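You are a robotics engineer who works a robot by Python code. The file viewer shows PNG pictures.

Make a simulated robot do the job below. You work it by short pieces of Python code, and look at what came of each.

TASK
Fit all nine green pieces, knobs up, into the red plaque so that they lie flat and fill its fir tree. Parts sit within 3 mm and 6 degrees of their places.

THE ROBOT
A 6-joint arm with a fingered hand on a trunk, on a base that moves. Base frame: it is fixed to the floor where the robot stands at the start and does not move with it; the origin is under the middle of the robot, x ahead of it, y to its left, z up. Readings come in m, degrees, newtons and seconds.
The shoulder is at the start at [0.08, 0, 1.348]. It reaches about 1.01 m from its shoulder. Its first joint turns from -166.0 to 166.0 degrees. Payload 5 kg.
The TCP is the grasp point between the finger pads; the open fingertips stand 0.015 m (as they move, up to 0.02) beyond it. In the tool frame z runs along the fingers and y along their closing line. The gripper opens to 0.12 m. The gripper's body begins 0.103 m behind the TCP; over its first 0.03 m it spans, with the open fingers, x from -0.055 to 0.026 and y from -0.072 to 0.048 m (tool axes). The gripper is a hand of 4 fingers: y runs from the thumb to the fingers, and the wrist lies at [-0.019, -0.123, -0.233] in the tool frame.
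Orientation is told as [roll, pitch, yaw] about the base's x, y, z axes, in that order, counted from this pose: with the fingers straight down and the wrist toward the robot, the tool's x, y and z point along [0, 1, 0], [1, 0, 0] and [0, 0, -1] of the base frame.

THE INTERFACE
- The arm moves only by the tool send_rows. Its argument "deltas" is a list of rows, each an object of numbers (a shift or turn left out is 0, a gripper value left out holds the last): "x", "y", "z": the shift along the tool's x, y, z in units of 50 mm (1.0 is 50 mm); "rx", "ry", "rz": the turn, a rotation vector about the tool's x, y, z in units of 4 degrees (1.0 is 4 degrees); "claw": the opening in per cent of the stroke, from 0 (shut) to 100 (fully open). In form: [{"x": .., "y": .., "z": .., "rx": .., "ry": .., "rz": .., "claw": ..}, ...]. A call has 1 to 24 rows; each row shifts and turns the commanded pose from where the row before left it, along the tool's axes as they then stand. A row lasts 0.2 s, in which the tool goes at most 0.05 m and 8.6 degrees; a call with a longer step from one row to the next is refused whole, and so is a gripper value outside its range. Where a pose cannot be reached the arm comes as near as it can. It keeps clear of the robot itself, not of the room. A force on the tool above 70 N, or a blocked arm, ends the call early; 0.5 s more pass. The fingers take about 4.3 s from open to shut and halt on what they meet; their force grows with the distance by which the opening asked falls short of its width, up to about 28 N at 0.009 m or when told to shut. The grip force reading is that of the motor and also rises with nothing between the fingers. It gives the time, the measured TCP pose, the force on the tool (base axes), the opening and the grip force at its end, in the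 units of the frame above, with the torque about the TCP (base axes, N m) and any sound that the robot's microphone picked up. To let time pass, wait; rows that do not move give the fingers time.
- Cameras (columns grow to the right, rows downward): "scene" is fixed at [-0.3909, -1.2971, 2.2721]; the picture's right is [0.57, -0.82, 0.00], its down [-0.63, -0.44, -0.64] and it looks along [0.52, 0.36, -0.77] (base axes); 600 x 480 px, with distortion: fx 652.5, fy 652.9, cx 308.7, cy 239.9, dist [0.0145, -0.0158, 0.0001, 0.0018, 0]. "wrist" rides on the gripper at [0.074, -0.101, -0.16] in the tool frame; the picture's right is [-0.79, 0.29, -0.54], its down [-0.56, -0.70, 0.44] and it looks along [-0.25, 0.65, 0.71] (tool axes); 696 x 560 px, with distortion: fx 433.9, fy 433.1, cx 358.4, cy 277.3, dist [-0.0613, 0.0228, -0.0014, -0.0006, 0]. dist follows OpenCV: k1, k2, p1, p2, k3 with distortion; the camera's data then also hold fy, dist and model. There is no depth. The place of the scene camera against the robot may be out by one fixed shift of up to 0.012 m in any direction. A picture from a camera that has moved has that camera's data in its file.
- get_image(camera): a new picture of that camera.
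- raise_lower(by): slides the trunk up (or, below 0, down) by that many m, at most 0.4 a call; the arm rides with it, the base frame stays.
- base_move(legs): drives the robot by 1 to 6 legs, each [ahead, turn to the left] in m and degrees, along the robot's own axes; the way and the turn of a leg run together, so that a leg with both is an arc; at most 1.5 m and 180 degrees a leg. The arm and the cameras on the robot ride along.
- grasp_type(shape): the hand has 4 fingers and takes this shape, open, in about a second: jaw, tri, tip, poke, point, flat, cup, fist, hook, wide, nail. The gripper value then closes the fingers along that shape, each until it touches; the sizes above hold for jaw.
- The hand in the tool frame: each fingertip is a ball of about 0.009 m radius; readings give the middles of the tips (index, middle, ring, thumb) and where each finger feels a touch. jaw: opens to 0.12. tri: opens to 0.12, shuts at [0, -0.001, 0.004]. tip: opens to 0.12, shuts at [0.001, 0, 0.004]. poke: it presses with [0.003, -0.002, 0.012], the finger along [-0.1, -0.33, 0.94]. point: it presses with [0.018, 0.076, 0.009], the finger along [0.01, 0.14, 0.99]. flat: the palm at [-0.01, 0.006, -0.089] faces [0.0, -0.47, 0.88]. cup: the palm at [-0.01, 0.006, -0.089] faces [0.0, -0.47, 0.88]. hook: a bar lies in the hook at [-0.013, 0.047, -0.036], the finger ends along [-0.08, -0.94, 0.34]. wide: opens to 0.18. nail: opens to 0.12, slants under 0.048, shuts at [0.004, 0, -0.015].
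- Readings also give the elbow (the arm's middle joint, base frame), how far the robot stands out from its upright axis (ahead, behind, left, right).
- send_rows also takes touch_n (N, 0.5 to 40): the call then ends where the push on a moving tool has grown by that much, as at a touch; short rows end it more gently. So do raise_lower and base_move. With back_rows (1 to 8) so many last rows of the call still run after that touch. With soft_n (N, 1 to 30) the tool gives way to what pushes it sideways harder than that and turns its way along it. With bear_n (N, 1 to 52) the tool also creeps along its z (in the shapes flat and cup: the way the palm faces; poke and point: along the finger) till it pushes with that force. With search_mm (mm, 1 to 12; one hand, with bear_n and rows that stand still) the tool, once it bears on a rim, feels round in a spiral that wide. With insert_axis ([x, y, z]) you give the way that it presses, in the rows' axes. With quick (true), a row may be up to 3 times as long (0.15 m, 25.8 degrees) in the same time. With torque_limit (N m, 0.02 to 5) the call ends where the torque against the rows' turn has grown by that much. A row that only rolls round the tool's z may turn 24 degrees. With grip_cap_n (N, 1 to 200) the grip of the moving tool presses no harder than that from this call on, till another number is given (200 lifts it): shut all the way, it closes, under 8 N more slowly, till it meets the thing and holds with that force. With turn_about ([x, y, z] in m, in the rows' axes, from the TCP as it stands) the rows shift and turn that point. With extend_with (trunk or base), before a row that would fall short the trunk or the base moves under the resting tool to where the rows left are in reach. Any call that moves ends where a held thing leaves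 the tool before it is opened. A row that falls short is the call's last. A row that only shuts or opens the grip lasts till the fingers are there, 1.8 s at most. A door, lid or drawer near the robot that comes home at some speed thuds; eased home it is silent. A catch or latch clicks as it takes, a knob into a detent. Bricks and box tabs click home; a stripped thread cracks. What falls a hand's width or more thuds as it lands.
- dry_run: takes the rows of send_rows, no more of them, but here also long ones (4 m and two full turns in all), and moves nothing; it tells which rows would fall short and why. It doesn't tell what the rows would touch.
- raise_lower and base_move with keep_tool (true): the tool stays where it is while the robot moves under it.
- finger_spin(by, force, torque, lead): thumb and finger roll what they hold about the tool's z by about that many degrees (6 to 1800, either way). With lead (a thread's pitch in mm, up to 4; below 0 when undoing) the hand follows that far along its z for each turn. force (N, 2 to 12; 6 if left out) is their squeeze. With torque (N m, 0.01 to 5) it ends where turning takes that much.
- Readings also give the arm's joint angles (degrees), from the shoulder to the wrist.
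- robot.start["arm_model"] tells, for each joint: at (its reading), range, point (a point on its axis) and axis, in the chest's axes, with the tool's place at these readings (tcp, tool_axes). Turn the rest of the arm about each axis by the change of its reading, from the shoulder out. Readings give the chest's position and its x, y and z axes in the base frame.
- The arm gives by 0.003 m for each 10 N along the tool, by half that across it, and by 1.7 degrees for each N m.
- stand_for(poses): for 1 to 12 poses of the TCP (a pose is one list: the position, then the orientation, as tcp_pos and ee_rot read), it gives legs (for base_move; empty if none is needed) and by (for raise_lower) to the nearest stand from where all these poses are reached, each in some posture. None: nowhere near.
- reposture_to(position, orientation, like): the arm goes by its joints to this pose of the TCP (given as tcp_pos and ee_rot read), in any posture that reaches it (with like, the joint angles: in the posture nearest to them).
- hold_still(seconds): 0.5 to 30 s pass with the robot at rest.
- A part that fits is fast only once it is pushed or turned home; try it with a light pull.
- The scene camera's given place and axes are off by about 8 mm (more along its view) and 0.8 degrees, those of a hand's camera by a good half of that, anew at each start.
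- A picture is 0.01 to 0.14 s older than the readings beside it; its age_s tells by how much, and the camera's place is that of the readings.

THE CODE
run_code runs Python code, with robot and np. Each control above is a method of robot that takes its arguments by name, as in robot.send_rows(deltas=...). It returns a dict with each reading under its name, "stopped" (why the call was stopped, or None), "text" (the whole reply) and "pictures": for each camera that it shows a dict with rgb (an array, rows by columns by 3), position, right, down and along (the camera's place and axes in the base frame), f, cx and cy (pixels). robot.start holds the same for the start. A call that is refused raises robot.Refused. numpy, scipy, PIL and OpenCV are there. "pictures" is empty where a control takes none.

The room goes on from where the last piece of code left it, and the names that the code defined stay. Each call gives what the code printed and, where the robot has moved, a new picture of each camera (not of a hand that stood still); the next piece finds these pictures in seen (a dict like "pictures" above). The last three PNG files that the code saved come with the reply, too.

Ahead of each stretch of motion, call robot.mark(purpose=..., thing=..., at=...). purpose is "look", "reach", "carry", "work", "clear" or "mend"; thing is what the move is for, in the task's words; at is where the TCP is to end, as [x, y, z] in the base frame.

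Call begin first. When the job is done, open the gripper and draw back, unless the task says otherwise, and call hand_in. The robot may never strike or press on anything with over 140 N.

Request:
begin()

```text
The code runs in /workdir/runs/start0.
t: 0.0
tcp_pos: [0.7117, -0.0725, 1.0848]
ee_rot: [0.1, 0.0, 0.0]
contact_force: [0.1, 0.0, -1.0]
torque: [-0.01, 0.02, 0.0]
width: 0.1196
gripper_force: 0.2
shape: jaw
fingertips: [[0.0076, 0.0679, 0.0039], [-0.014, 0.0693, 0.0048], [-0.0356, 0.0695, -0.0003], [0.0002, -0.069, 0.0024]]
joint angles: [10.3, 39.9, 0.0, 105.4, 6.5, -108.6, -6.2]
elbow: [0.3626, -0.0499, 1.0589]
trunk travel left (down, up): [-0.627, 0.213]
robot x, y, heading: [-0.0015, -0.0002, -0.0]
stands out: [0.803, 0.296, 0.338, 0.338]
chest position: [-0.0003, 0.0008, 1.3485]
chest axes: [[1.0, 0.0, -0.0001], [0.0, 1.0, 0.0], [0.0001, 0.0, 1.0]]
at 0 s; pictures: scene, wrist
```

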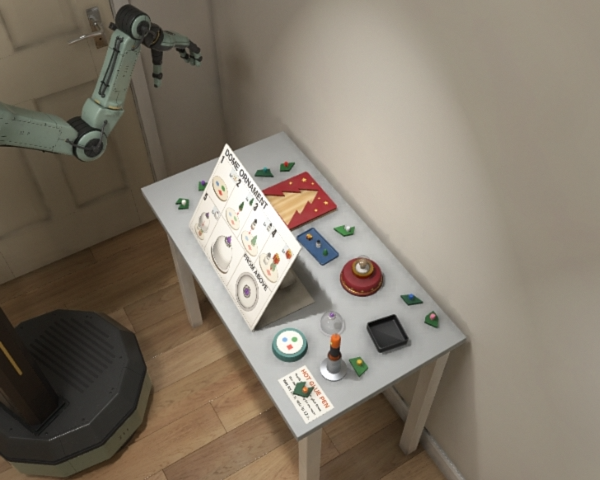

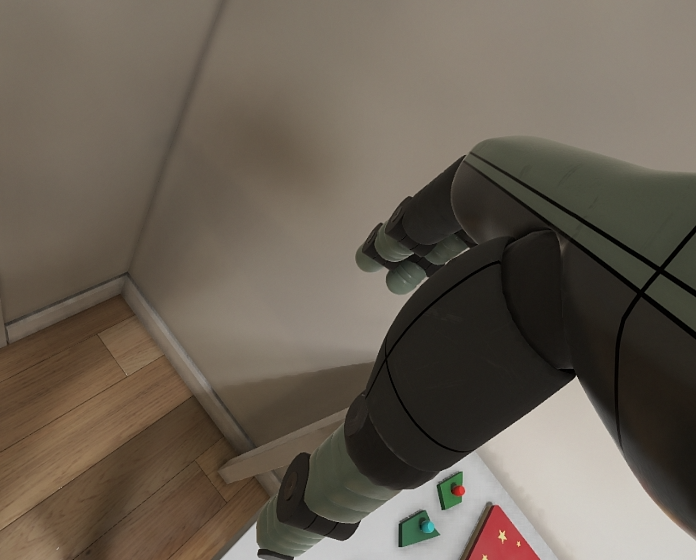

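```python
import numpy as np, cv2, os
from PIL import Image
s=robot.start
for k,v in s.items():
    if k!='pictures': print(k, v)
for c,p in s['pictures'].items():
    print(c,{k:(v if k!='rgb' else v.shape) for k,v in p.items()})
im=s['pictures']['scene']['rgb']
Image.fromarray(im[110:460,120:490]).resize((370*4,350*4),Image.LANCZOS).save('a.png')
print(os.listdir('.'))
```

```text
stopped None
text t: 0.0
tcp_pos: [0.7117, -0.0725, 1.0848]
ee_rot: [0.1, 0.0, 0.0]
contact_force: [0.1, 0.0, -1.0]
torque: [-0.01, 0.02, 0.0]
width: 0.1196
gripper_force: 0.2
shape: jaw
fingertips: [[0.0076, 0.0679, 0.0039], [-0.014, 0.0693, 0.0048], [-0.0356, 0.0695, -0.0003], [0.0002, -0.069, 0.0024]]
joint angles: [10.3, 39.9, 0.0, 105.4, 6.5, -108.6, -6.2]
elbow: [0.3626, -0.0499, 1.0589]
trunk travel left (down, up): [-0.627, 0.213]
robot x, y, heading: [-0.0015, -0.0002, -0.0]
stands out: [0.803, 0.296, 0.338, 0.338]
chest position: [-0.0003, 0.0008, 1.3485]
chest axes: [[1.0, 0.0, -0.0001], [0.0, 1.0, 0.0], [0.0001, 0.0, 1.0]]
t 0.0
tcp_pos [0.7117, -0.0725, 1.0848]
ee_rot [0.1, 0.0, 0.0]
contact_force [0.1, 0.0, -1.0]
torque [-0.01, 0.02, 0.0]
width 0.1196
gripper_force 0.2
shape jaw
fingertips [[0.0076, 0.0679, 0.0039], [-0.014, 0.0693, 0.0048], [-0.0356, 0.0695, -0.0003], [0.0002, -0.069, 0.0024]]
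joint angles [10.3, 39.9, 0.0, 105.4, 6.5, -108.6, -6.2]
elbow [0.3626, -0.0499, 1.0589]
trunk travel left (down, up) [-0.627, 0.213]
robot x, y, heading [-0.0015, -0.0002, -0.0]
stands out [0.803, 0.296, 0.338, 0.338]
chest position [-0.0003, 0.0008, 1.3485]
chest axes [[1.0, 0.0, -0.0001], [0.0, 1.0, 0.0], [0.0001, 0.0, 1.0]]
arm_model {'at': [10.31, 39.89, 0.0, 105.37, 6.52, -108.59, -6.18], 'range': [[-164.0, 164.0], [-66.0, 124.0], [0.0, 0.0], [2.0, 147.0], [-164.0, 164.0], [-115.0, 115.0], [-172.0, 172.0]], 'point': [[0.0799, 0.0001, 0.1051], [0.0799, 0.0001, 0.0001], [0.1569, -0.014, -0.0936], [0.366, -0.052, -0.2874], [0.4582, -0.0688, -0.2201], [0.5878, -0.0924, -0.0302], [0.6299, -0.0924, -0.0861]], 'axis': [[0.0001, 0.0, -1.0], [-0.179, -0.9838, 0.0], [0.0, 0.0, 0.0], [-0.179, -0.9838, 0.0], [0.5605, -0.102, 0.8218], [-0.086, -0.9942, -0.0647], [0.6019, -0.0001, -0.7985]], 'slides': [False, False, False, False, False, False, False], 'tcp': [0.7107, -0.073, -0.2632], 'tool_axes': [[0.0, 1.0, -0.0001], [1.0, 0.0, 0.0001], [0.0001, -0.0001, -1.0]]}
scene {'position': array([-0.3909, -1.2971,  2.2721]), 'right': array([ 0.5703, -0.8215,  0.    ]), 'down': array([-0.6332, -0.4395, -0.6371]), 'along': array([ 0.5234,  0.3633, -0.7708]), 'f': 652.5, 'cx': 308.7, 'cy': 239.9, 'fy': 652.9, 'dist': array([ 0.0145, -0.0158,  0.0001,  0.0018,  0.    ]), 'model': 'radial', 'age_s': 0.025, 'rgb': (480, 600, 3)}
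wrist {'position': array([6.1020e-01, 5.0000e-04, 1.2438e+00]), 'right': array([ 0.2872, -0.7894,  0.5425]), 'down': array([-0.7   , -0.5595, -0.4437]), 'along': array([ 0.6538, -0.2523, -0.7133]), 'f': 433.9, 'cx': 358.4, 'cy': 277.3, 'fy': 433.1, 'dist': array([-0.0613,  0.0228, -0.0014, -0.0006,  0.    ]), 'model': 'radial', 'age_s': 0.025, 'rgb': (560, 696, 3)}
['now.json', '.link', '.new', 'a.png', '.mark', '.shown', 'printed.txt', 'pics']
at 0 s; pictures: a.png
```

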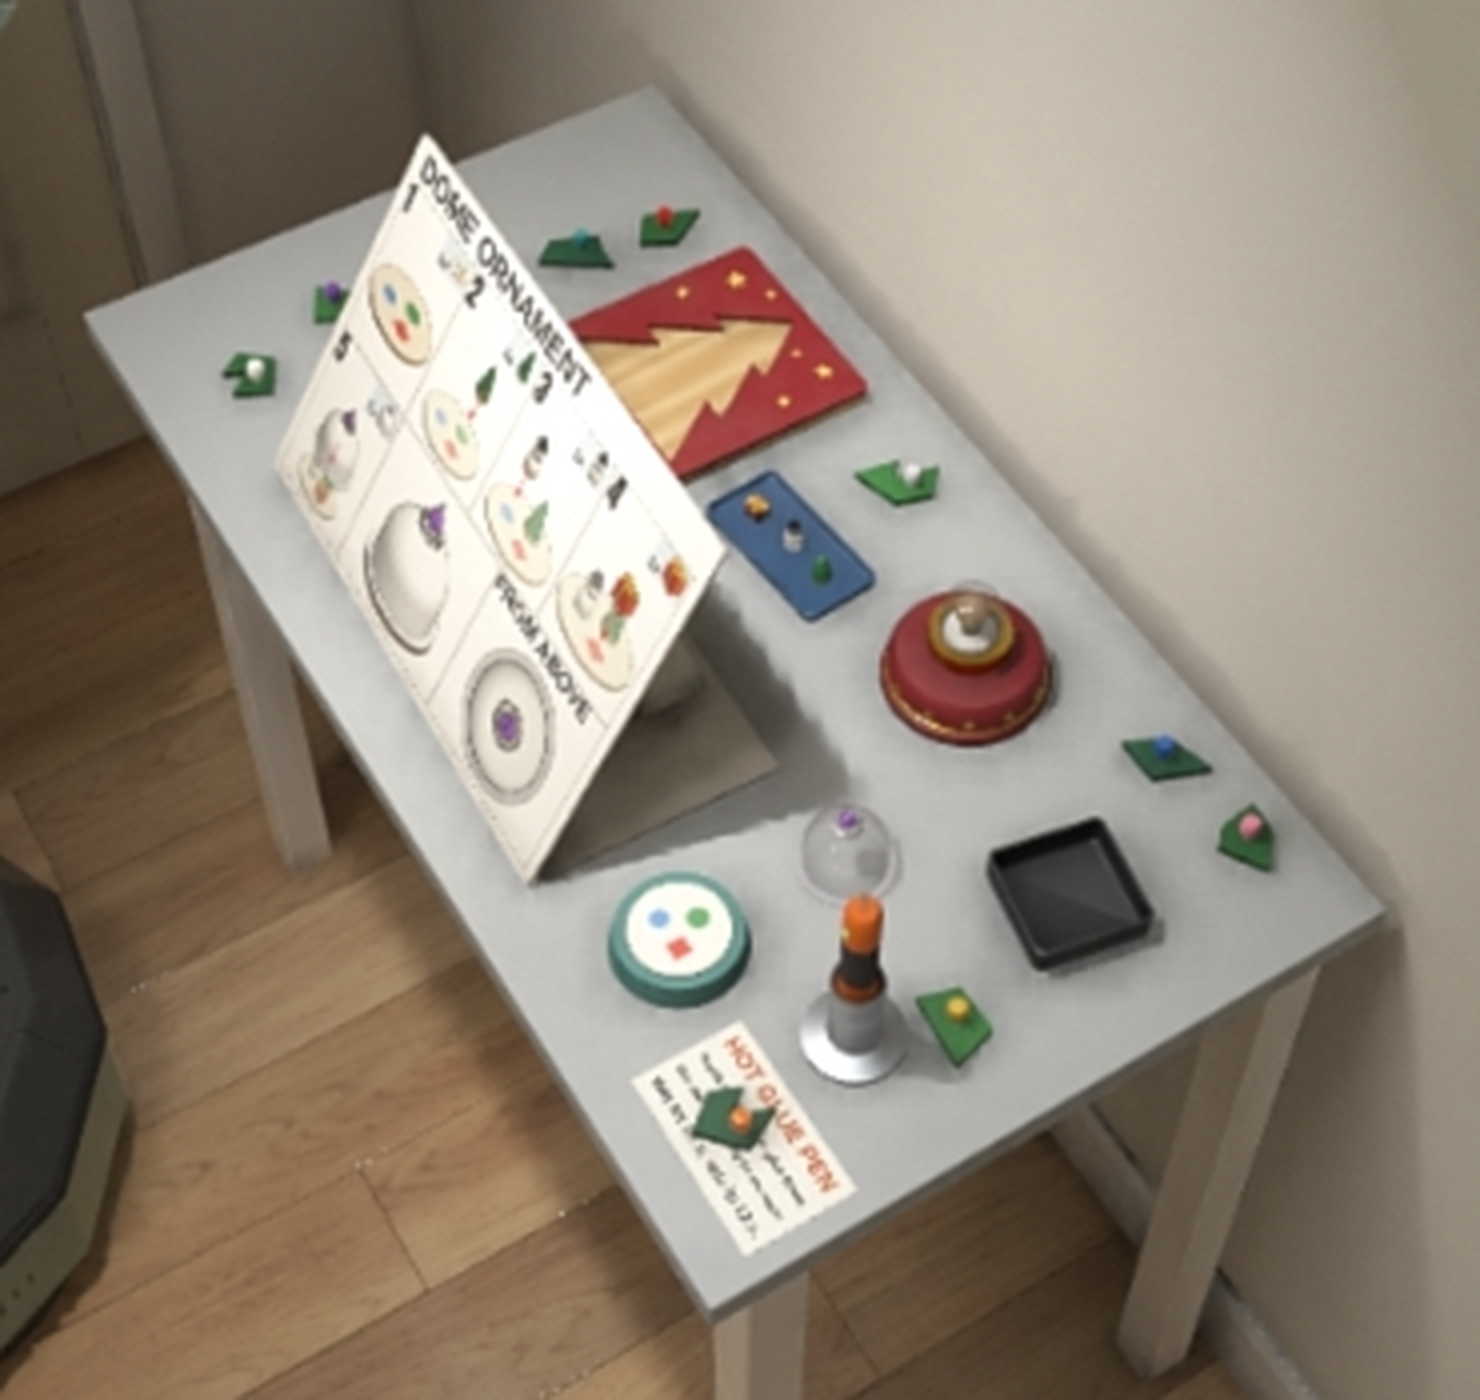

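```python
from scipy.spatial.transform import Rotation as Rot
def KD(p):
    K=np.array([[p['f'],0,p['cx']],[0,p['fy'],p['cy']],[0,0,1.]]); return K,np.array(p['dist'],float)
def camR(p):
    R=np.stack([p['right'],p['down'],p['along']],1).astype(float)
    u,_,vt=np.linalg.svd(R); return u@vt
def rays(p,uv):
    K,D=KD(p); uv=np.array(uv,float).reshape(-1,1,2)
    n=cv2.undistortPointsIter(uv,K,D,None,None,(3,50,1e-10)).reshape(-1,2)
    d=np.c_[n,np.ones(len(n))]@camR(p).T
    return d/np.linalg.norm(d,axis=1)[:,None]
def onz(p,uv,z):
    d=rays(p,uv); o=np.array(p['position']); t=(z-o[2])/d[:,2]; return o+d*t[:,None]
def proj(p,X):
    K,D=KD(p); X=np.array(X,float).reshape(-1,3); c=(X-p['position'])@camR(p)
    return cv2.projectPoints(c,np.zeros(3),np.zeros(3),K,D)[0].reshape(-1,2)
def tri(obs):
    A=np.zeros((3,3));b=np.zeros(3)
    for p,uv in obs:
        d=rays(p,uv)[0];M=np.eye(3)-np.outer(d,d);A+=M;b+=M@p['position']
    X=np.linalg.solve(A,b)
    return X,[np.round(proj(p,X)[0]-uv,1) for p,uv in obs]
def crop(p,x0,y0,x1,y1,s,name='a.png',grid=True):
    im=p['rgb'] if isinstance(p,dict) else p
    c=cv2.resize(im[y0:y1,x0:x1],None,fx=s,fy=s,interpolation=cv2.INTER_CUBIC).copy()
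    if grid:
        st=10 if (x1-x0)<200 else 20 if (x1-x0)<400 else 50
        for x in range((x0+st-1)//st*st,x1,st):
            X=int((x-x0+.5)*s); cv2.line(c,(X,0),(X,8),(255,255,0),1); cv2.putText(c,str(x),(X-10,20),0,.35,(255,255,0),1)
        for y in range((y0+st-1)//st*st,y1,st):
            Y=int((y-y0+.5)*s); cv2.line(c,(0,Y),(8,Y),(255,255,0),1); cv2.putText(c,str(y),(10,Y+4),0,.35,(255,255,0),1)
    Image.fromarray(c).save(name)
S0=s['pictures']['scene'];W0=s['pictures']['wrist']
crop(W0,380,440,560,560,6,'a.png')
crop(S0,240,150,360,250,9,'b.png')
```

```text
at 0 s; pictures: a.png, b.png
```

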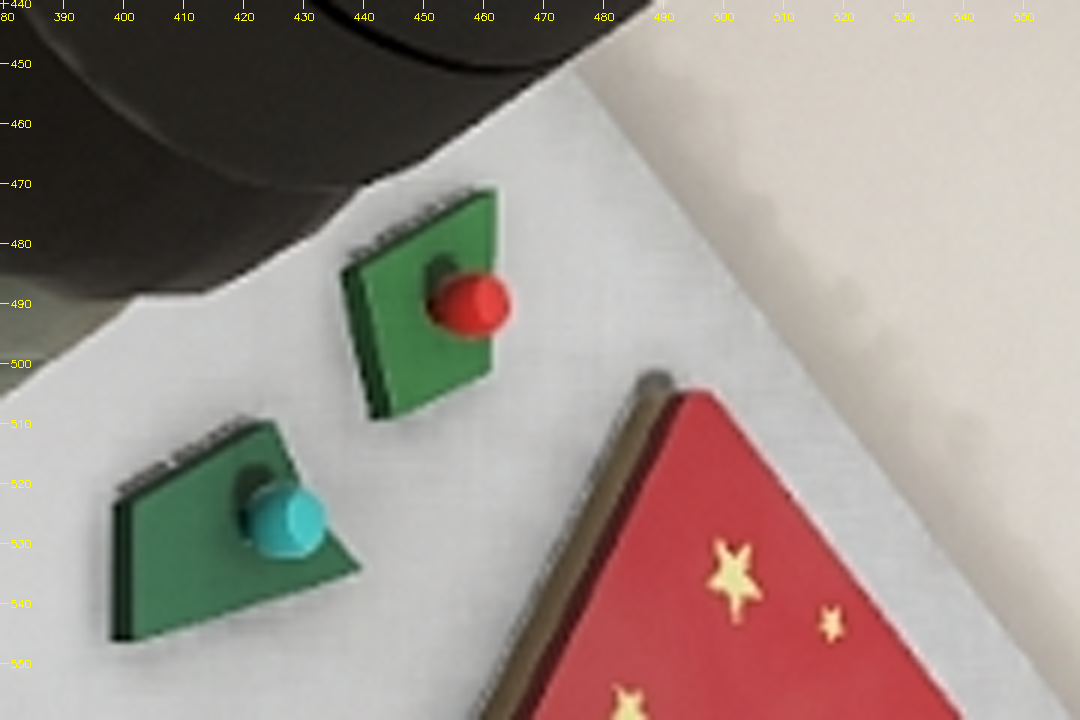

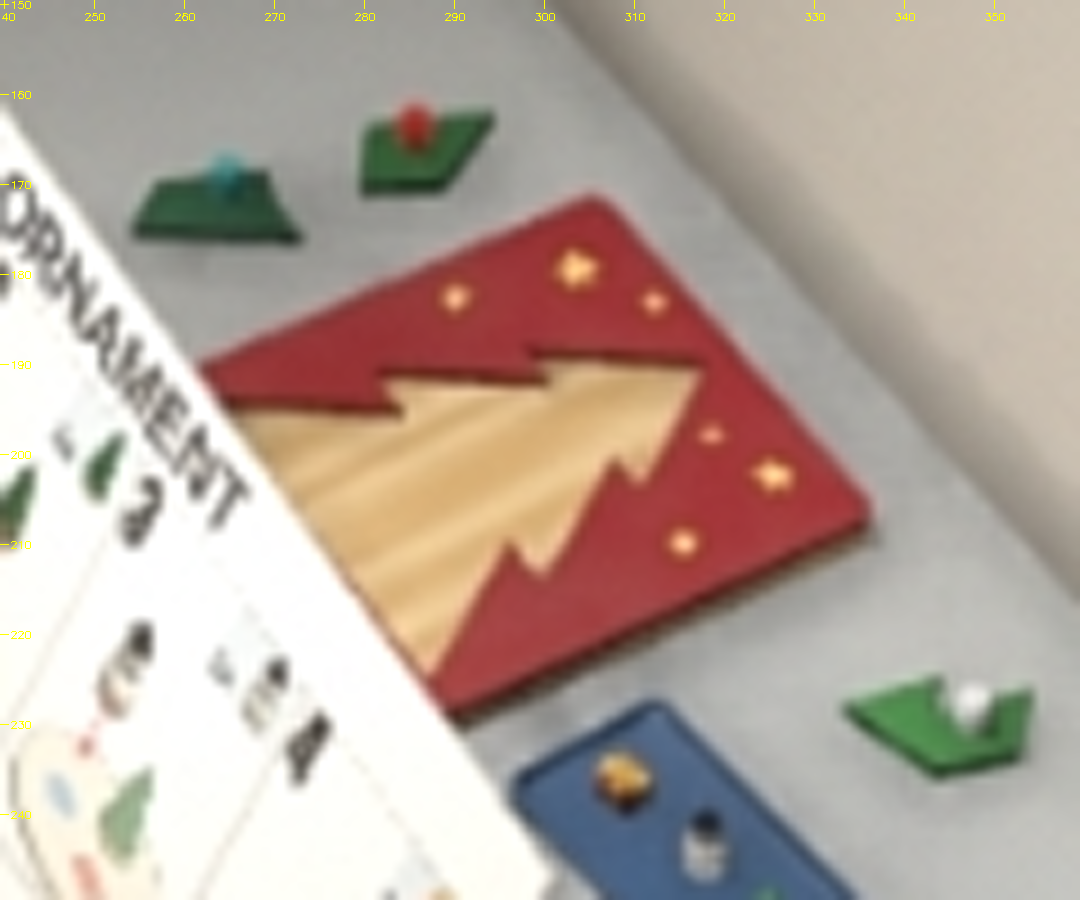

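```python
np.set_printoptions(precision=4,suppress=True,linewidth=160)
for n,a,b in [('star1',(303.6,179.3),(502,535.5)),('star2',(312.2,183),(518,543.5)),('red',(285.7,162.5),(460,490)),('cyan',(264.7,168.2),(429.7,526)),('cy corner',(273,175.5),(439.5,534.3))]:
    print(n,tri([(S0,a),(W0,b)]))
def sc(x,y): return (120+x/4-.5,110+y/4-.5)
for z in (0.70,):
  for n,uv in dict(tFL=sc(87,317),tBL=sc(655,88),tBR=sc(1385,908),tFR=sc(713,1312),cardL=sc(275,468),cardR=sc(533,880),cardback=sc(778,765),
    red=sc(668,228),cyan=sc(578,252),purple=sc(335,305),cream=sc(252,378),white=sc(903,485),blue=sc(1165,760),pink=sc(1250,840),yellow=sc(955,1025),orange=sc(735,1120),
    pen=sc(853,1037),dome=sc(850,865),music=sc(965,680),tray=sc(1070,910),base=sc(680,950),bluetray=sc(792,545),plBL=sc(745,245),plBR=sc(870,385),plR=sc(680,480)).items():
    print(n,onz(S0,uv,z))
```

```text
star1 (array([ 0.7841, -0.4596,  0.8197]), [array([-0.6,  0.8]), array([ 1.6, -2. ])])
star2 (array([ 0.7859, -0.4906,  0.819 ]), [array([-0.8,  0.9]), array([ 1.8, -2.3])])
red (array([ 0.8061, -0.3743,  0.8275]), [array([-0.7,  0.9]), array([ 1.9, -2.3])])
cyan (array([ 0.7485, -0.3358,  0.8293]), [array([-0.4,  0.4]), array([ 1. , -1.2])])
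cy corner (array([ 0.7509, -0.3658,  0.8121]), [array([-0.4,  0.4]), array([ 0.9, -1.1])])
tFL [[0.5394 0.0303 0.7   ]]
tBL [[ 1.0422 -0.19    0.7   ]]
tBR [[ 0.6394 -1.1132  0.7   ]]
tFR [[ 0.1351 -0.8983  0.7   ]]
cardL [[ 0.5035 -0.2098  0.7   ]]
cardR [[ 0.3191 -0.613   0.7   ]]
cardback [[ 0.4973 -0.6993  0.7   ]]
red [[ 0.9023 -0.3062  0.7   ]]
cyan [[ 0.8348 -0.2602  0.7   ]]
purple [[ 0.6683 -0.1309  0.7   ]]
cream [[ 0.566  -0.1295  0.7   ]]
white [[ 0.7733 -0.6296  0.7   ]]
blue [[ 0.6612 -0.9274  0.7   ]]
pink [[ 0.6354 -1.0101  0.7   ]]
yellow [[ 0.3915 -0.9163  0.7   ]]
orange [[ 0.2498 -0.8347  0.7   ]]
pen [[ 0.3447 -0.8649  0.7   ]]
dome [[ 0.4563 -0.7889  0.7   ]]
music [[ 0.6394 -0.7704  0.7   ]]
tray [[ 0.513  -0.9346  0.7   ]]
base [[ 0.3325 -0.7305  0.7   ]]
bluetray [[ 0.6728 -0.5919  0.7   ]]
plBL [[ 0.9231 -0.3726  0.7   ]]
plBR [[ 0.8481 -0.5495  0.7   ]]
plR [[ 0.677  -0.4818  0.7   ]]
at 0 s; pictures: none, as the robot has not moved
```

```python
def ortho(p,z,x0,x1,y0,y1,res,grid=0.05):
    # image: up = +x, right = -y
    H=int((x1-x0)/res);W=int((y1-y0)/res)
    xs=x1-(np.arange(H)+.5)*res; ys=y1-(np.arange(W)+.5)*res
    X,Y=np.meshgrid(xs,ys,indexing='ij')
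    P=np.stack([X.ravel(),Y.ravel(),np.full(X.size,z)],1)
    uv=proj(p,P).reshape(H,W,2).astype(np.float32)
    c=(P-p['position'])@camR(p); bad=(c[:,2]<=0)|(np.hypot(c[:,0],c[:,1])>1.3*c[:,2])
    uv[bad.reshape(H,W)]=-100
    o=cv2.remap(p['rgb'],uv[...,0],uv[...,1],cv2.INTER_CUBIC)
    if grid:
        for x in np.arange(np.ceil(x0/grid)*grid,x1,grid):
            r=int((x1-x)/res); cv2.putText(o,'%.2f'%x,(0,r+4),0,.4,(255,255,0),1)
            for y in np.arange(np.ceil(y0/grid)*grid,y1,grid):
                cc=int((y1-y)/res); cv2.circle(o,(cc,r),1,(0,0,255),-1)
        for y in np.arange(np.ceil(y0/grid)*grid,y1,grid):
            cc=int((y1-y)/res); cv2.putText(o,'%.2f'%y,(cc-20,12),0,.4,(255,255,0),1)
    return o
Image.fromarray(ortho(S0,0.808,0.0,1.05,-1.25,0.05,0.001)).save('a.png')
z=.805
for n,uv in dict(tFL=sc(87,317),tBL=sc(655,88),tBR=sc(1385,908),tFR=sc(713,1312),cardL=sc(275,468),cardR=sc(533,880),cardback=sc(778,765)).items():
    print(n,onz(S0,uv,z))
cL=onz(S0,sc(275,468),z)[0];cR=onz(S0,sc(533,880),z)[0]
e=(cR-cL);e/=np.linalg.norm(e)
for c,uv in ((cL,sc(425,133)),(cR,sc(727,548))):
    d=rays(S0,uv)[0];o=S0['position'];t=((c-o)@e)/(d@e);print('top',o+t*d)
# pen top
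pb=onz(S0,sc(853,1037),z)[0];d=rays(S0,sc(863,900))[0];t=((pb-o)[:2]@d[:2])/(d[:2]@d[:2]);print('pen',pb,o+t*d)
pb=onz(S0,sc(965,680),z)[0];d=rays(S0,sc(972,590))[0];t=((pb-o)[:2]@d[:2])/(d[:2]@d[:2]);print('music',pb,o+t*d)
```

```text
tFL [[ 0.4772 -0.0584  0.805 ]]
tBL [[ 0.9464 -0.2639  0.805 ]]
tBR [[ 0.5706 -1.1255  0.805 ]]
tFR [[ 0.1   -0.925  0.805]]
cardL [[ 0.4437 -0.2824  0.805 ]]
cardR [[ 0.2716 -0.6587  0.805 ]]
cardback [[ 0.4379 -0.7392  0.805 ]]
top [ 0.5818 -0.3456  1.0657]
top [ 0.4078 -0.7209  1.056 ]
pen [ 0.2956 -0.8938  0.805 ] [ 0.2962 -0.8948  0.9683]
music [ 0.5706 -0.8056  0.805 ] [ 0.5699 -0.8042  0.9059]
at 0 s; pictures: a.png
```

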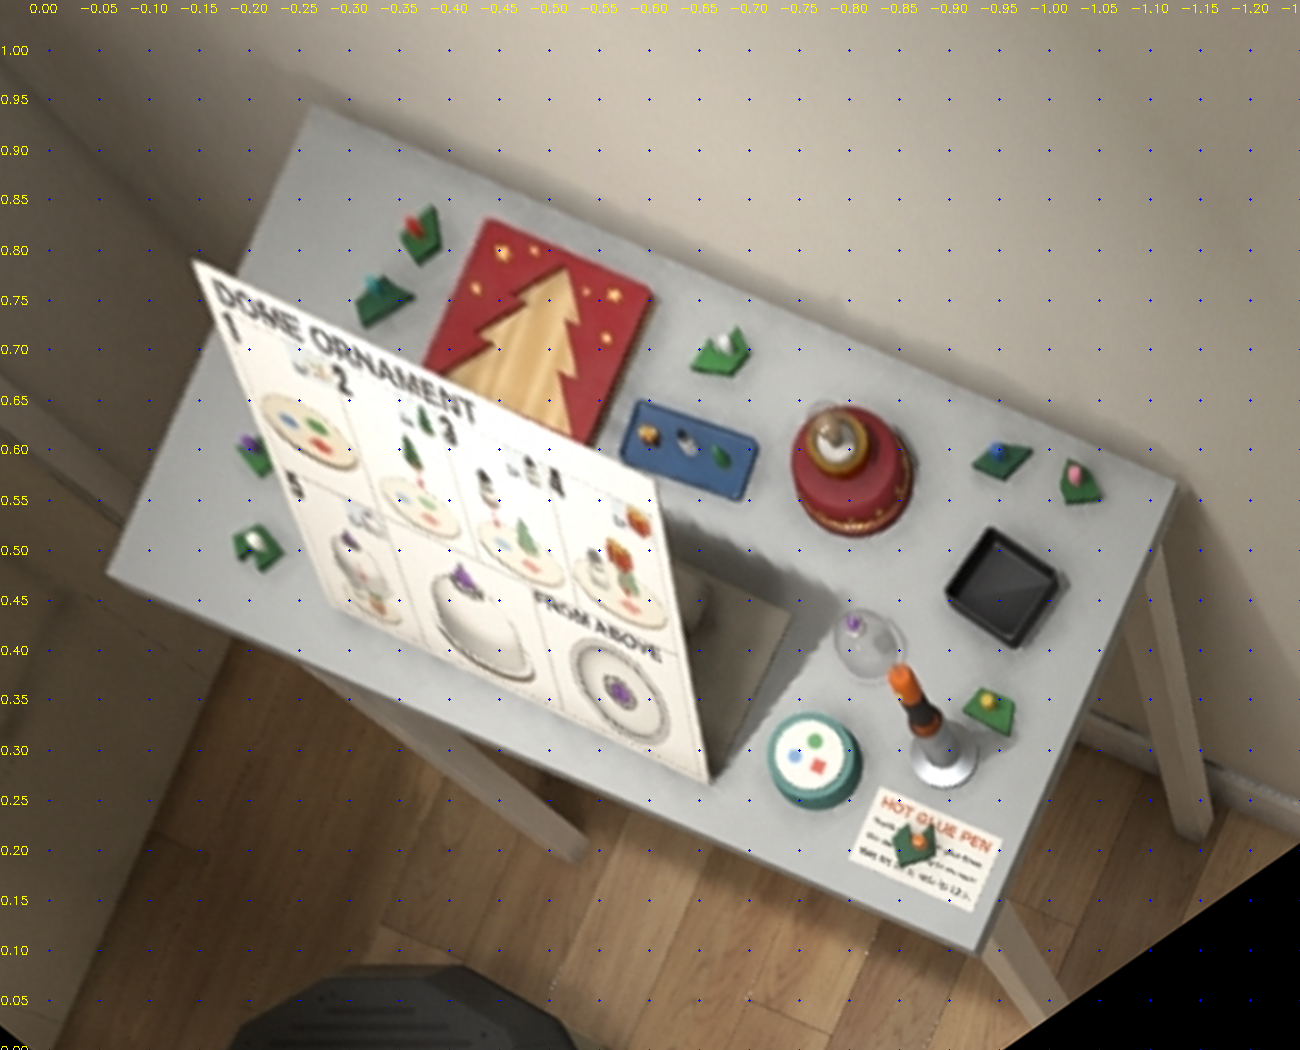

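```python
import time
def getp(cam,n=1):
    acc=None
    for i in range(n):
        r=robot.get_image(camera=cam); p=r['pictures'][cam] if 'pictures' in r else r
        acc=p['rgb'].astype(np.float32) if acc is None else acc+p['rgb']
    p=dict(p); p['f32']=acc/n; p['rgb']=np.clip(acc/n+.5,0,255).astype(np.uint8); return p,r
t0=time.time();SA,r=getp('scene',8);print(time.time()-t0, r.keys(), r.get('text'))
print(np.std(SA['f32']-S0['rgb']))
pc=dict(red=sc(668,228),cyan=sc(578,252),purple=sc(335,305),cream=sc(252,378),white=sc(903,485),blue=sc(1165,760),pink=sc(1250,840),yellow=sc(955,1025),orange=sc(735,1120))
tiles=[]
P0={}
for n,uv in pc.items():
    c=onz(SA,uv,.811)[0];P0[n]=c;print(n,c)
    o=ortho(SA,.811,c[0]-.05,c[0]+.05001,c[1]-.05,c[1]+.05001,.00025,grid=0);cv2.putText(o,n,(5,15),0,.5,(0,0,255),1);tiles.append(o)
Image.fromarray(np.vstack([np.hstack(tiles[i:i+3]) for i in (0,3,6)])).save('a.png')
print('corner',onz(W0,[(125,292),(5,345),(265,490)],0), onz(S0,[(0,287),(160,222),(420,450),(445,478)],0))
```

```text
3.699796438217163 dict_keys(['stopped', 'text', 'taken', 'pictures']) taken
0.827144
red [ 0.811  -0.3762  0.811 ]
cyan [ 0.7482 -0.3334  0.811 ]
purple [ 0.5935 -0.2132  0.811 ]
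cream [ 0.4985 -0.2119  0.811 ]
white [ 0.6911 -0.6768  0.811 ]
blue [ 0.5869 -0.9535  0.811 ]
pink [ 0.563  -1.0304  0.811 ]
yellow [ 0.3362 -0.9432  0.811 ]
orange [ 0.2046 -0.8674  0.811 ]
corner [[ 1.1834  0.194   0.    ]
 [ 0.9092  0.3217  0.    ]
 [ 0.8944 -0.4236  0.    ]] [[ 0.1876  0.7069  0.    ]
 [ 0.8479  0.4     0.    ]
 [ 0.5805 -1.1047  0.    ]
 [ 0.5423 -1.2231  0.    ]]
at 0 s; pictures: a.png
```

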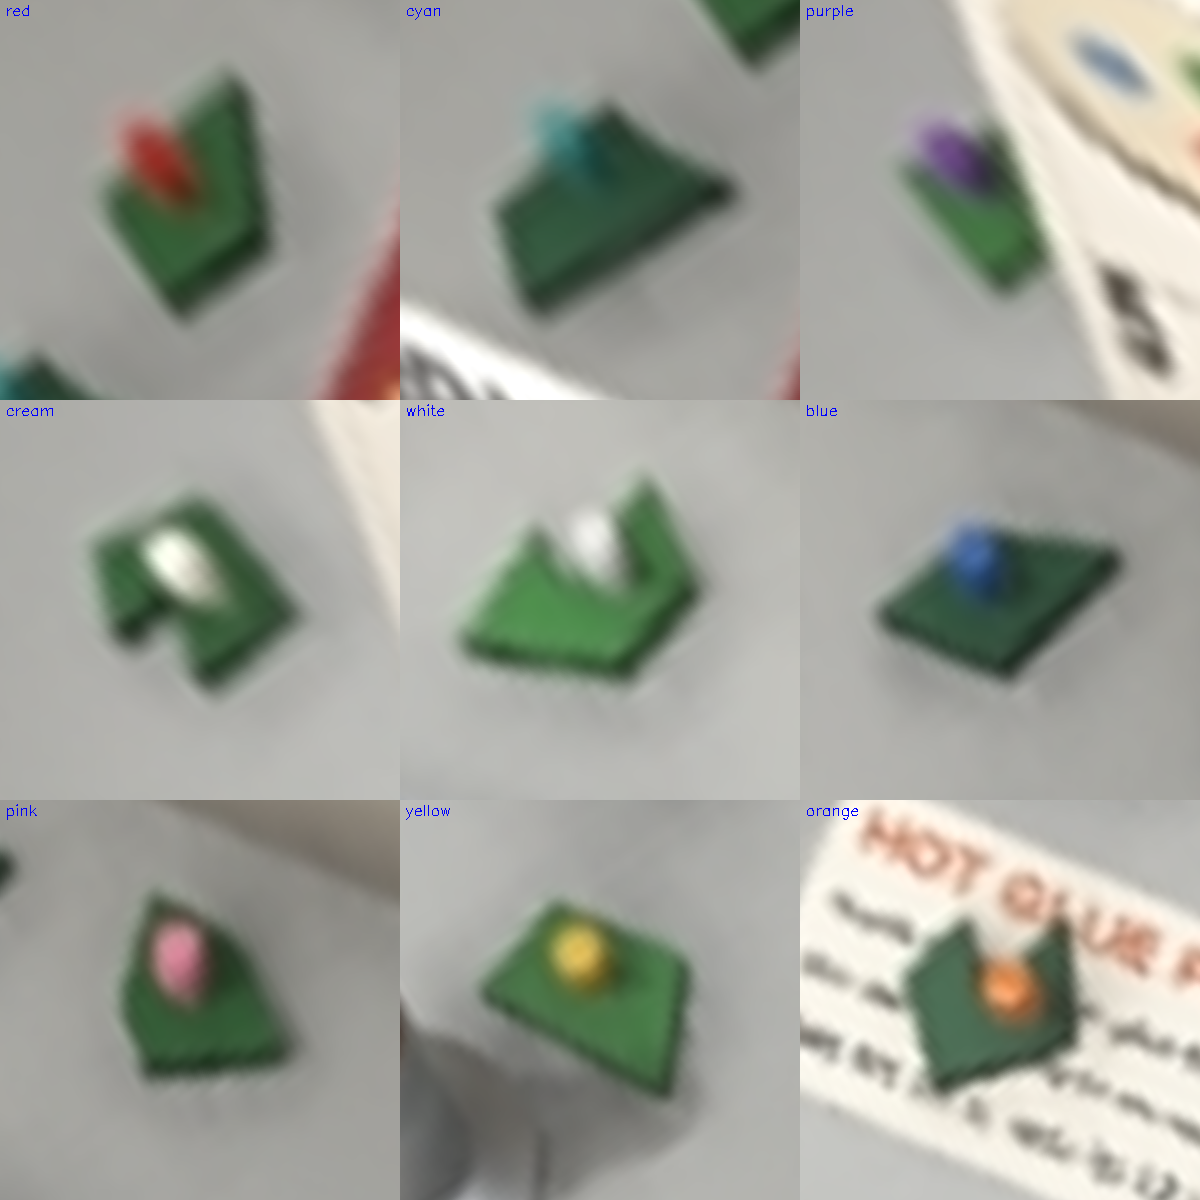

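```python
TH=np.radians(-23.6); O=np.array([0.4772,-0.0584,0]); U=np.array([np.cos(TH),np.sin(TH),0]); V=np.array([-np.sin(TH),np.cos(TH),0]); Z=np.array([0,0,1.])
RT=np.stack([U,V,Z],1)
def t2b(q): return np.array(q,float)@RT.T+O
def b2t(p): return (np.array(p,float)-O)@RT
def orthoT(p,z,u0,u1,v0,v1,res,grid=0.02,key='rgb'):
    H=int(round((u1-u0)/res));W=int(round((v1-v0)/res))
    xs=u1-(np.arange(H)+.5)*res; ys=v1-(np.arange(W)+.5)*res
    X,Y=np.meshgrid(xs,ys,indexing='ij')
    P=t2b(np.stack([X.ravel(),Y.ravel(),np.full(X.size,z)],1))
    uv=fproj(p,P).reshape(H,W,2).astype(np.float32)
    o=cv2.remap(p[key],uv[...,0],uv[...,1],cv2.INTER_CUBIC)
    if grid:
        for x in np.arange(np.ceil(u0/grid)*grid,u1,grid):
            r=int((u1-x)/res); cv2.putText(o,'%.2f'%x,(0,r+4),0,.4,(0,0,255),1)
            for y in np.arange(np.ceil(v0/grid)*grid,v1,grid):
                cc=int((v1-y)/res); cv2.circle(o,(cc,r),1,(0,0,255),-1)
        for y in np.arange(np.ceil(v0/grid)*grid,v1,grid):
            cc=int((v1-y)/res); cv2.putText(o,'%.2f'%y,(cc-20,12),0,.4,(0,0,255),1)
    return o
def fproj(p,X):
    X=np.asarray(X,float).reshape(-1,3); c=(X-p['position'])@camR(p)
    zz=np.maximum(c[:,2],1e-6);x=c[:,0]/zz;y=c[:,1]/zz;r2=x*x+y*y;bad=r2>1.6;r2=np.minimum(r2,1.6)
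    k1,k2,p1,p2,k3=p['dist'];g=1+k1*r2+k2*r2*r2
    xd=x*g+2*p1*x*y+p2*(r2+2*x*x);yd=y*g+p1*(r2+2*y*y)+2*p2*x*y
    uv=np.stack([p['f']*xd+p['cx'],p['fy']*yd+p['cy']],1);uv[bad]=-1000;return uv
Image.fromarray(orthoT(SA,.818,.22,.50,-.42,-.18,.00025)).save('a.png')
for n in P0: print(n,b2t(P0[n]))
for q in ([0.5818,-0.3456,1.0657],[0.4078,-0.7209,1.056],[0.4437,-0.2824,.805],[0.2716,-0.6587,.805],[0.4379,-0.7392,.805],[0.2956,-0.8938,.968],[0.5706,-0.8056,.906],[0,0,0],s['tcp_pos']): print(b2t(q))
Image.fromarray(orthoT(W0,.812,.30,.48,-.22,-.08,.00025)).save('b.png')
crop(S0,0,0,240,220,5,'c.png')
```

```text
red [ 0.4331 -0.1575  0.811 ]
cyan [ 0.3585 -0.1435  0.811 ]
purple [ 0.1685 -0.0953  0.811 ]
cream [ 0.081  -0.1322  0.811 ]
white [ 0.4435 -0.481   0.811 ]
blue [ 0.4589 -0.7763  0.811 ]
pink [ 0.4677 -0.8564  0.811 ]
yellow [ 0.2251 -0.8672  0.811 ]
orange [ 0.074  -0.8504  0.811 ]
[ 0.2108 -0.2213  1.0657]
[ 0.2016 -0.6349  1.056 ]
[ 0.059  -0.2187  0.805 ]
[ 0.0519 -0.6324  0.805 ]
[ 0.2365 -0.6396  0.805 ]
[ 0.168  -0.8382  0.968 ]
[ 0.3847 -0.6473  0.906 ]
[-0.4607 -0.1375  0.    ]
[0.2205 0.081  1.0848]
at 0 s; pictures: a.png, b.png, c.png
```

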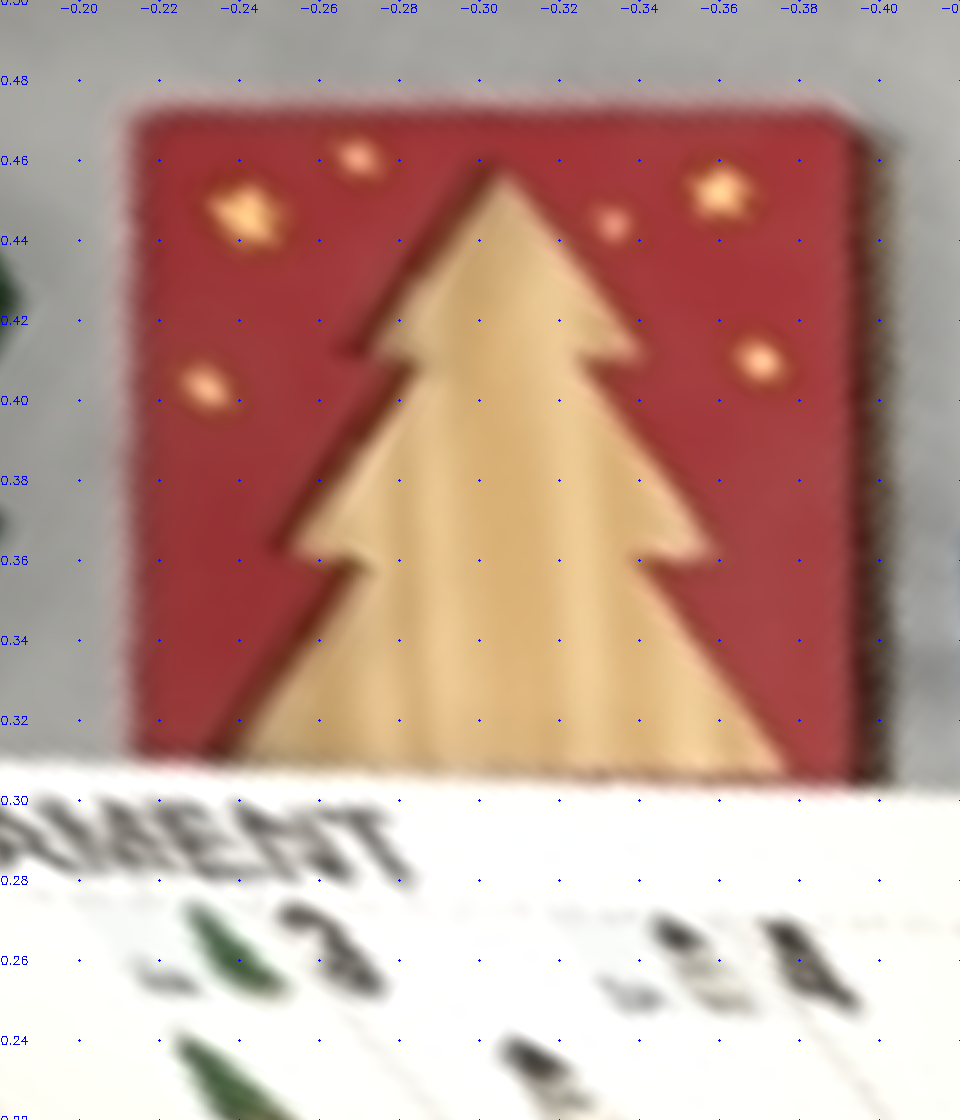

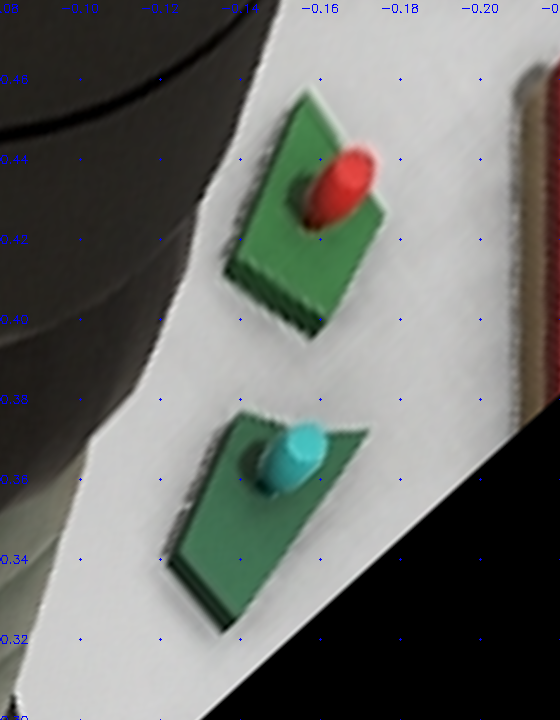

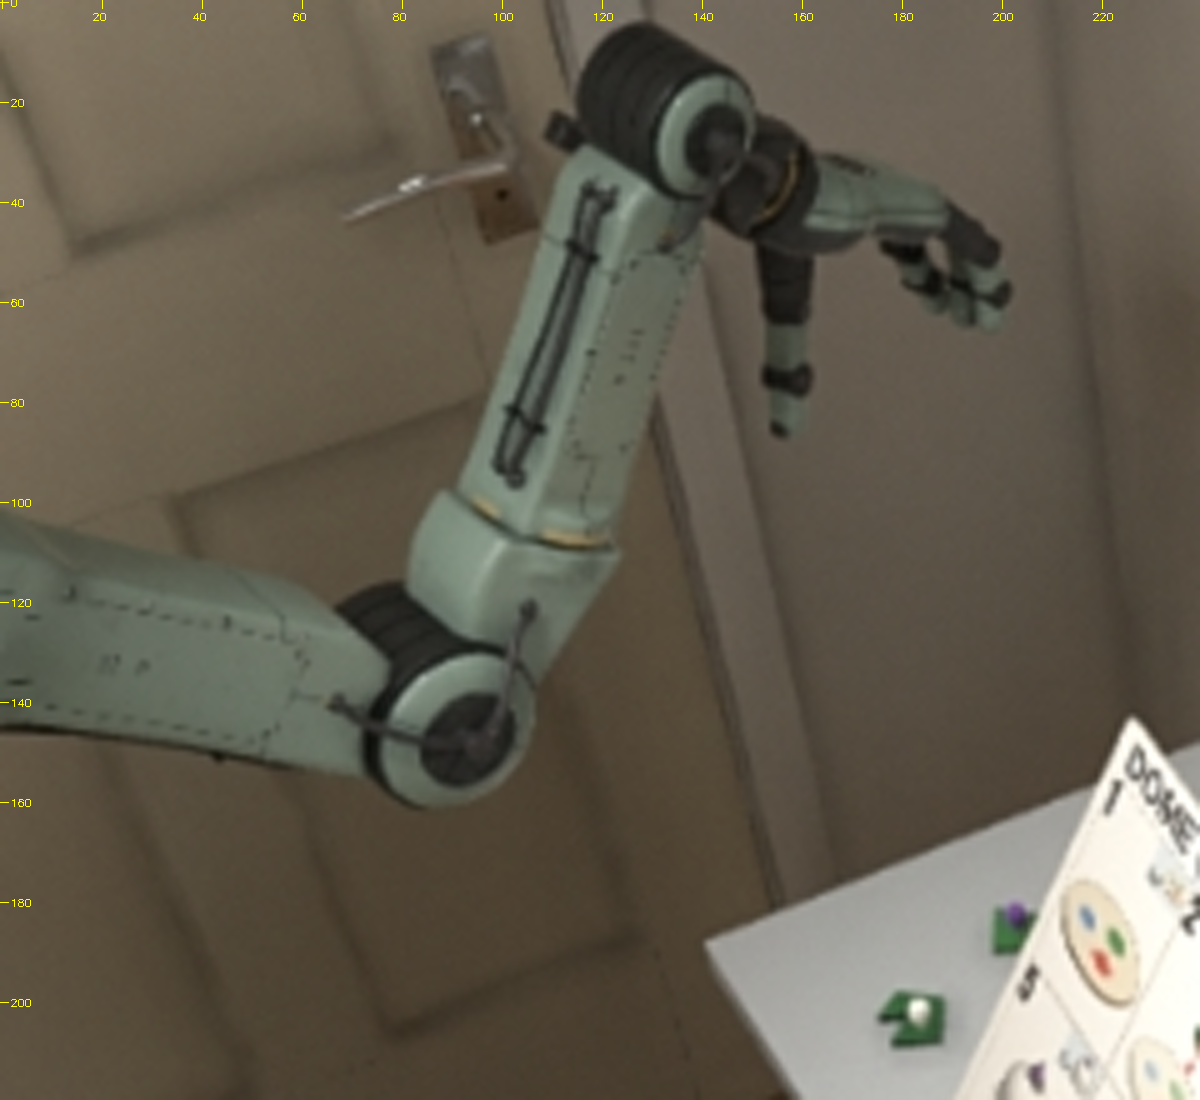

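```python
raw=dict(red=[(230,68),(103,185),(180,305),(262,232)],
cyan=[(605,100),(492,205),(530,303),(730,185),(660,150)],
purple=[(898,165),(1000,288),(1050,250),(1000,120)],
cream=[(195,493),(88,540),(118,628),(162,592),(205,682),(295,610)],
white=[(645,475),(585,580),(535,523),(462,635),(625,670),(693,588)],
blue=[(965,528),(878,608),(1005,668),(1120,550)],
pink=[(155,890),(120,995),(148,1070),(292,1048),(238,945)],
yellow=[(557,900),(480,990),(668,1092),(690,962)],
orange=[(968,915),(905,975),(938,1088),(1078,1035),(1065,918),(1000,985)])
names=list(pc)
def area(P): return .5*np.sum(P[:,0]*np.roll(P[:,1],-1)-P[:,1]*np.roll(P[:,0],-1))
def desc(P):
    e=np.roll(P,-1,0)-P;L=np.linalg.norm(e,axis=1);a=np.degrees(np.arctan2(e[:,1],e[:,0]));ang=180-((a-np.roll(a,1)+180)%360-180)
    return ' '.join('<%.0f> %.1f'%(x,l*1000) for x,l in zip(ang,L))
rough={}
for i,n in enumerate(names):
    q=np.array(raw[n],float)-[400*(i%3),400*(i//3)]
    B=np.c_[P0[n][0]+.05-q[:,1]*.00025,P0[n][1]+.05-q[:,0]*.00025,np.full(len(q),.811)]
    P=b2t(B)[:,:2]
    if area(P)<0:P=P[::-1]
    rough[n]=P;print(n,round(area(P)*1e6),desc(P))
print(sum(area(P) for P in rough.values())*1e6)
half=[(.461,0),(.410,.039),(.410,.021),(.360,.057),(.360,.036),(.305,.075),(.305,.015),(.285,.015)]
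tree0=np.array([(u,-.303+w) for u,w in half]+[(u,-.303-w) for u,w in half[:0:-1]]);print(area(tree0)*1e6,desc(tree0))
import importlib
for m in ('shapely','matplotlib','numba','torch','skimage'):
    try: importlib.import_module(m);print(m,'ok')
    except Exception as e: print(m,'no')
print(os.cpu_count())
img=np.full((900,1400,3),255,np.uint8)
def dr(img,P,c,off,col,sc_=4000,th=1):
    q=np.c_[-(P[:,1]-c[1]),-(P[:,0]-c[0])]*sc_+off;cv2.polylines(img,[np.round(q*16).astype(np.int32)],True,col,th,cv2.LINE_AA,4);return q
dr(img,tree0,(.37,-.303),(330,450),(200,0,0))
for i,n in enumerate(names):
    off=(800+240*(i%3),150+290*(i//3));dr(img,rough[n],rough[n].mean(0),off,(0,120,0));cv2.putText(img,n,off,0,.5,(0,0,0))
Image.fromarray(img).save('a.png')
```

```text
red 1251 <58> 43.2 <100> 35.6 <81> 27.4 <121> 41.8
cyan 1414 <95> 38.6 <112> 26.3 <81> 58.1 <57> 19.6 <196> 18.6
purple 798 <74> 39.9 <92> 15.7 <106> 34.8 <87> 27.9
cream 1217 <107> 29.2 <95> 23.2 <70> 14.2 <284> 24.9 <77> 28.8 <88> 38.5
white 1383 <53> 30.2 <289> 19.0 <74> 33.4 <69> 41.7 <118> 26.6 <117> 30.7
blue 1131 <129> 29.5 <68> 35.1 <109> 41.2 <54> 39.1
pink 1153 <75> 27.7 <141> 20.0 <102> 36.4 <71> 29.1 <151> 24.9
yellow 1357 <106> 29.6 <78> 53.5 <71> 33.0 <105> 36.7
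orange 1136 <71> 21.8 <117> 29.4 <86> 37.4 <104> 29.4 <50> 23.3 <291> 19.2
10840.406249999996
12594.000000000007 <75> 64.2 <53> 18.0 <306> 61.6 <54> 21.0 <305> 67.4 <55> 60.0 <270> 20.0 <90> 30.0 <90> 20.0 <270> 60.0 <55> 67.4 <305> 21.0 <54> 61.6 <306> 18.0 <53> 64.2
shapely no
matplotlib no
numba no
torch no
skimage no
2
at 0 s; pictures: a.png
```

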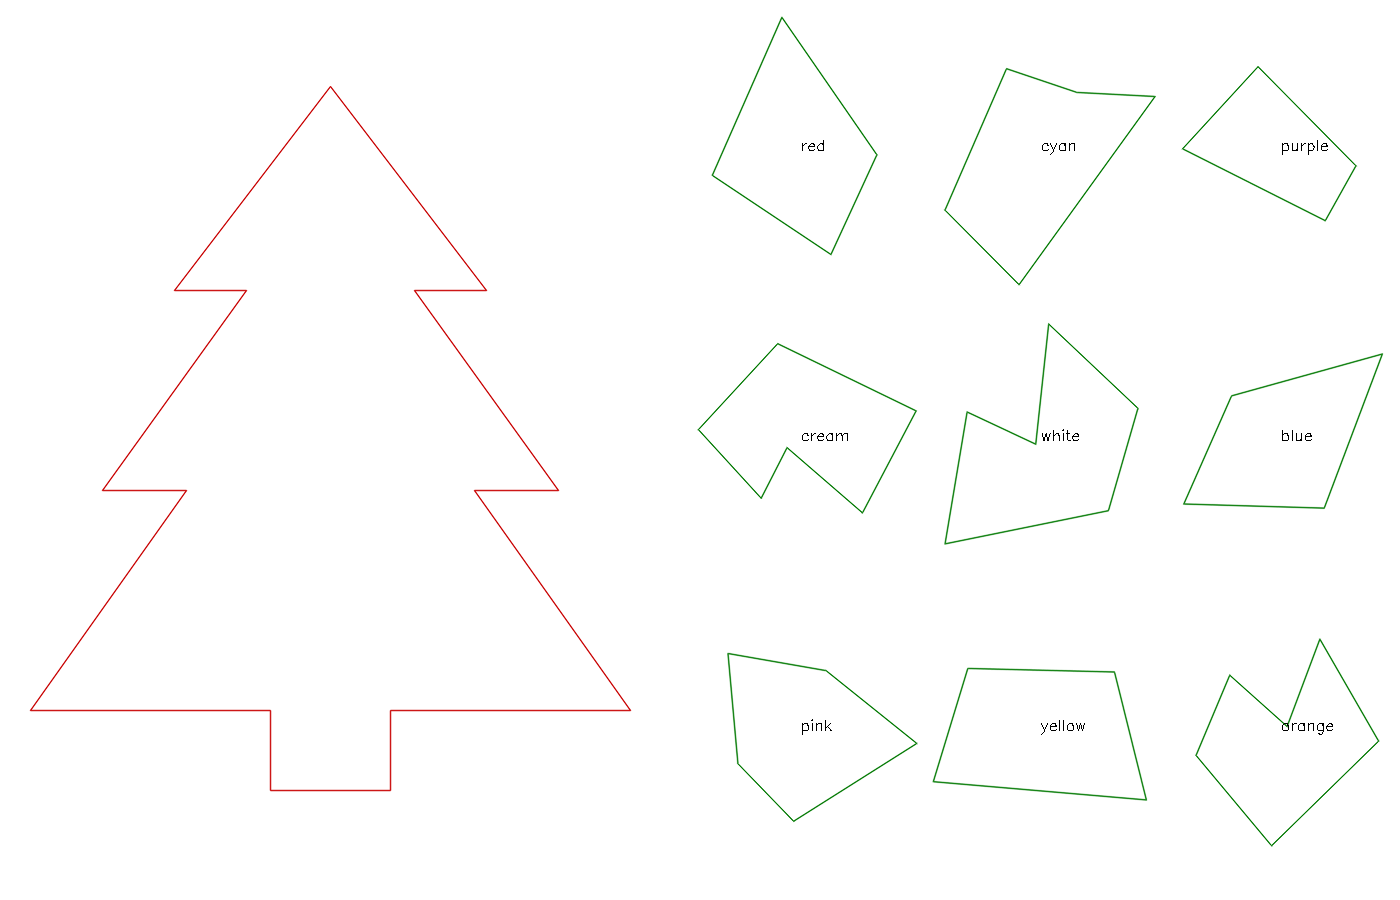

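```python
from scipy import fft as sfft, ndimage as ndi
def R2(a): return np.array([[np.cos(a),-np.sin(a)],[np.sin(a),np.cos(a)]])
def sdpoly(P,X):
    X=np.asarray(X);sh=X.shape[:-1];X=X.reshape(-1,2)
    A=P;B=np.roll(P,-1,0);E=B-A
    W=X[:,None]-A[None];t=np.clip((W*E).sum(-1)/(E*E).sum(-1),0,1);d=np.linalg.norm(W-t[...,None]*E,axis=-1).min(1)
    c=((A[None,:,1]>X[:,None,1])!=(B[None,:,1]>X[:,None,1]))&(X[:,None,0]<E[None,:,0]*(X[:,None,1]-A[None,:,1])/(E[None,:,1]+1e-15)+A[None,:,0])
    return np.where(c.sum(1)%2==1,-d,d).reshape(sh)
def cent(P):
    Q=np.roll(P,-1,0);cr=P[:,0]*Q[:,1]-P[:,1]*Q[:,0];return ((P+Q)*cr[:,None]).sum(0)/(3*cr.sum())
def solve(polys,tree,beam=25,res=.0015):
    N=160;g=np.stack(np.meshgrid(np.arange(N),np.arange(128),indexing='ij'),-1)*res+[.255,-.399]
    occ0=np.clip(.5+sdpoly(tree,g)/res,0,1).astype(np.float32)
    k=np.stack(np.meshgrid(sfft.fftfreq(N,1/N),sfft.fftfreq(128,1/128),indexing='ij'),-1)*res
    angs=np.radians(np.arange(0,360,5));F={};M={}
    for n,P in polys.items():
        Pc=P-cent(P);ks=[];ms=[]
        for a in angs:
            d=sdpoly(Pc@R2(a).T,k)-.0006
            m=np.clip(.5-d/res,0,1);ring=np.clip(.5-(d-.003)/res,0,1)-m
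            ks.append(ring-np.clip(-d/.001,0,4)*1.5);ms.append(m.astype(np.float32))
        F[n]=np.conj(sfft.rfft2(np.array(ks,np.float32)));M[n]=ms
    st=[(0,occ0,{})]
    for lev in range(len(polys)):
        c=[]
        for sc0,occ,pl in st:
            fo=sfft.rfft2(occ)
            for n in polys:
                if n in pl: continue
                S=sfft.irfft2(F[n]*fo);S2=S.reshape(len(angs),-1)
                for rep in range(4):
                    i,a,b=np.unravel_index(S.argmax(),S.shape);c.append((sc0+S[i,a,b],occ,pl,n,i,a,b))
                    for di in range(-4,5): S[(i+di)%len(angs),max(a-6,0):a+7,max(b-6,0):b+7]=-1e9
        c.sort(key=lambda x:-x[0]);st=[]
        for sc1,occ,pl,n,i,a,b in c:
            p2=dict(pl);p2[n]=(angs[i],g[a,b])
            if any(set(q)==set(p2) and all(np.linalg.norm(q[m][1]-p2[m][1])<.006 and np.cos(q[m][0]-p2[m][0])>.93 for m in q) for _,_,q in st): continue
            st.append((sc1,np.minimum(occ+np.roll(M[n][i],(a,b),(0,1)),1),p2))
            if len(st)>=beam:break
    return st
t0=time.time();sol=solve(rough,tree0,beam=30);print(time.time()-t0,[round(x[0]) for x in sol])
img=np.full((800,1900,3),255,np.uint8)
for j in range(3):
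    off=(320+630*j,400);dr(img,tree0,(.37,-.303),off,(200,0,0))
    for n,(a,c) in sol[j][2].items():
        q=dr(img,(rough[n]-cent(rough[n]))@R2(a).T+c,(.37,-.303),off,(0,120,0));cv2.putText(img,'%s %d'%(n,np.degrees(a)),tuple((q.mean(0)-[40,0]).astype(int)),0,.5,(0,0,0))
Image.fromarray(img).save('a.png')
```

```text
12.73009467124939 [853, 848, 845, 844, 822, 821, 798, 798, 789, 789, 784, 756, 746, 734, 703, 695, 674, 656, 634, 628, 618, 615, 609, 607, 601, 600, 595, 591, 583, 574]
at 0 s; pictures: a.png
```

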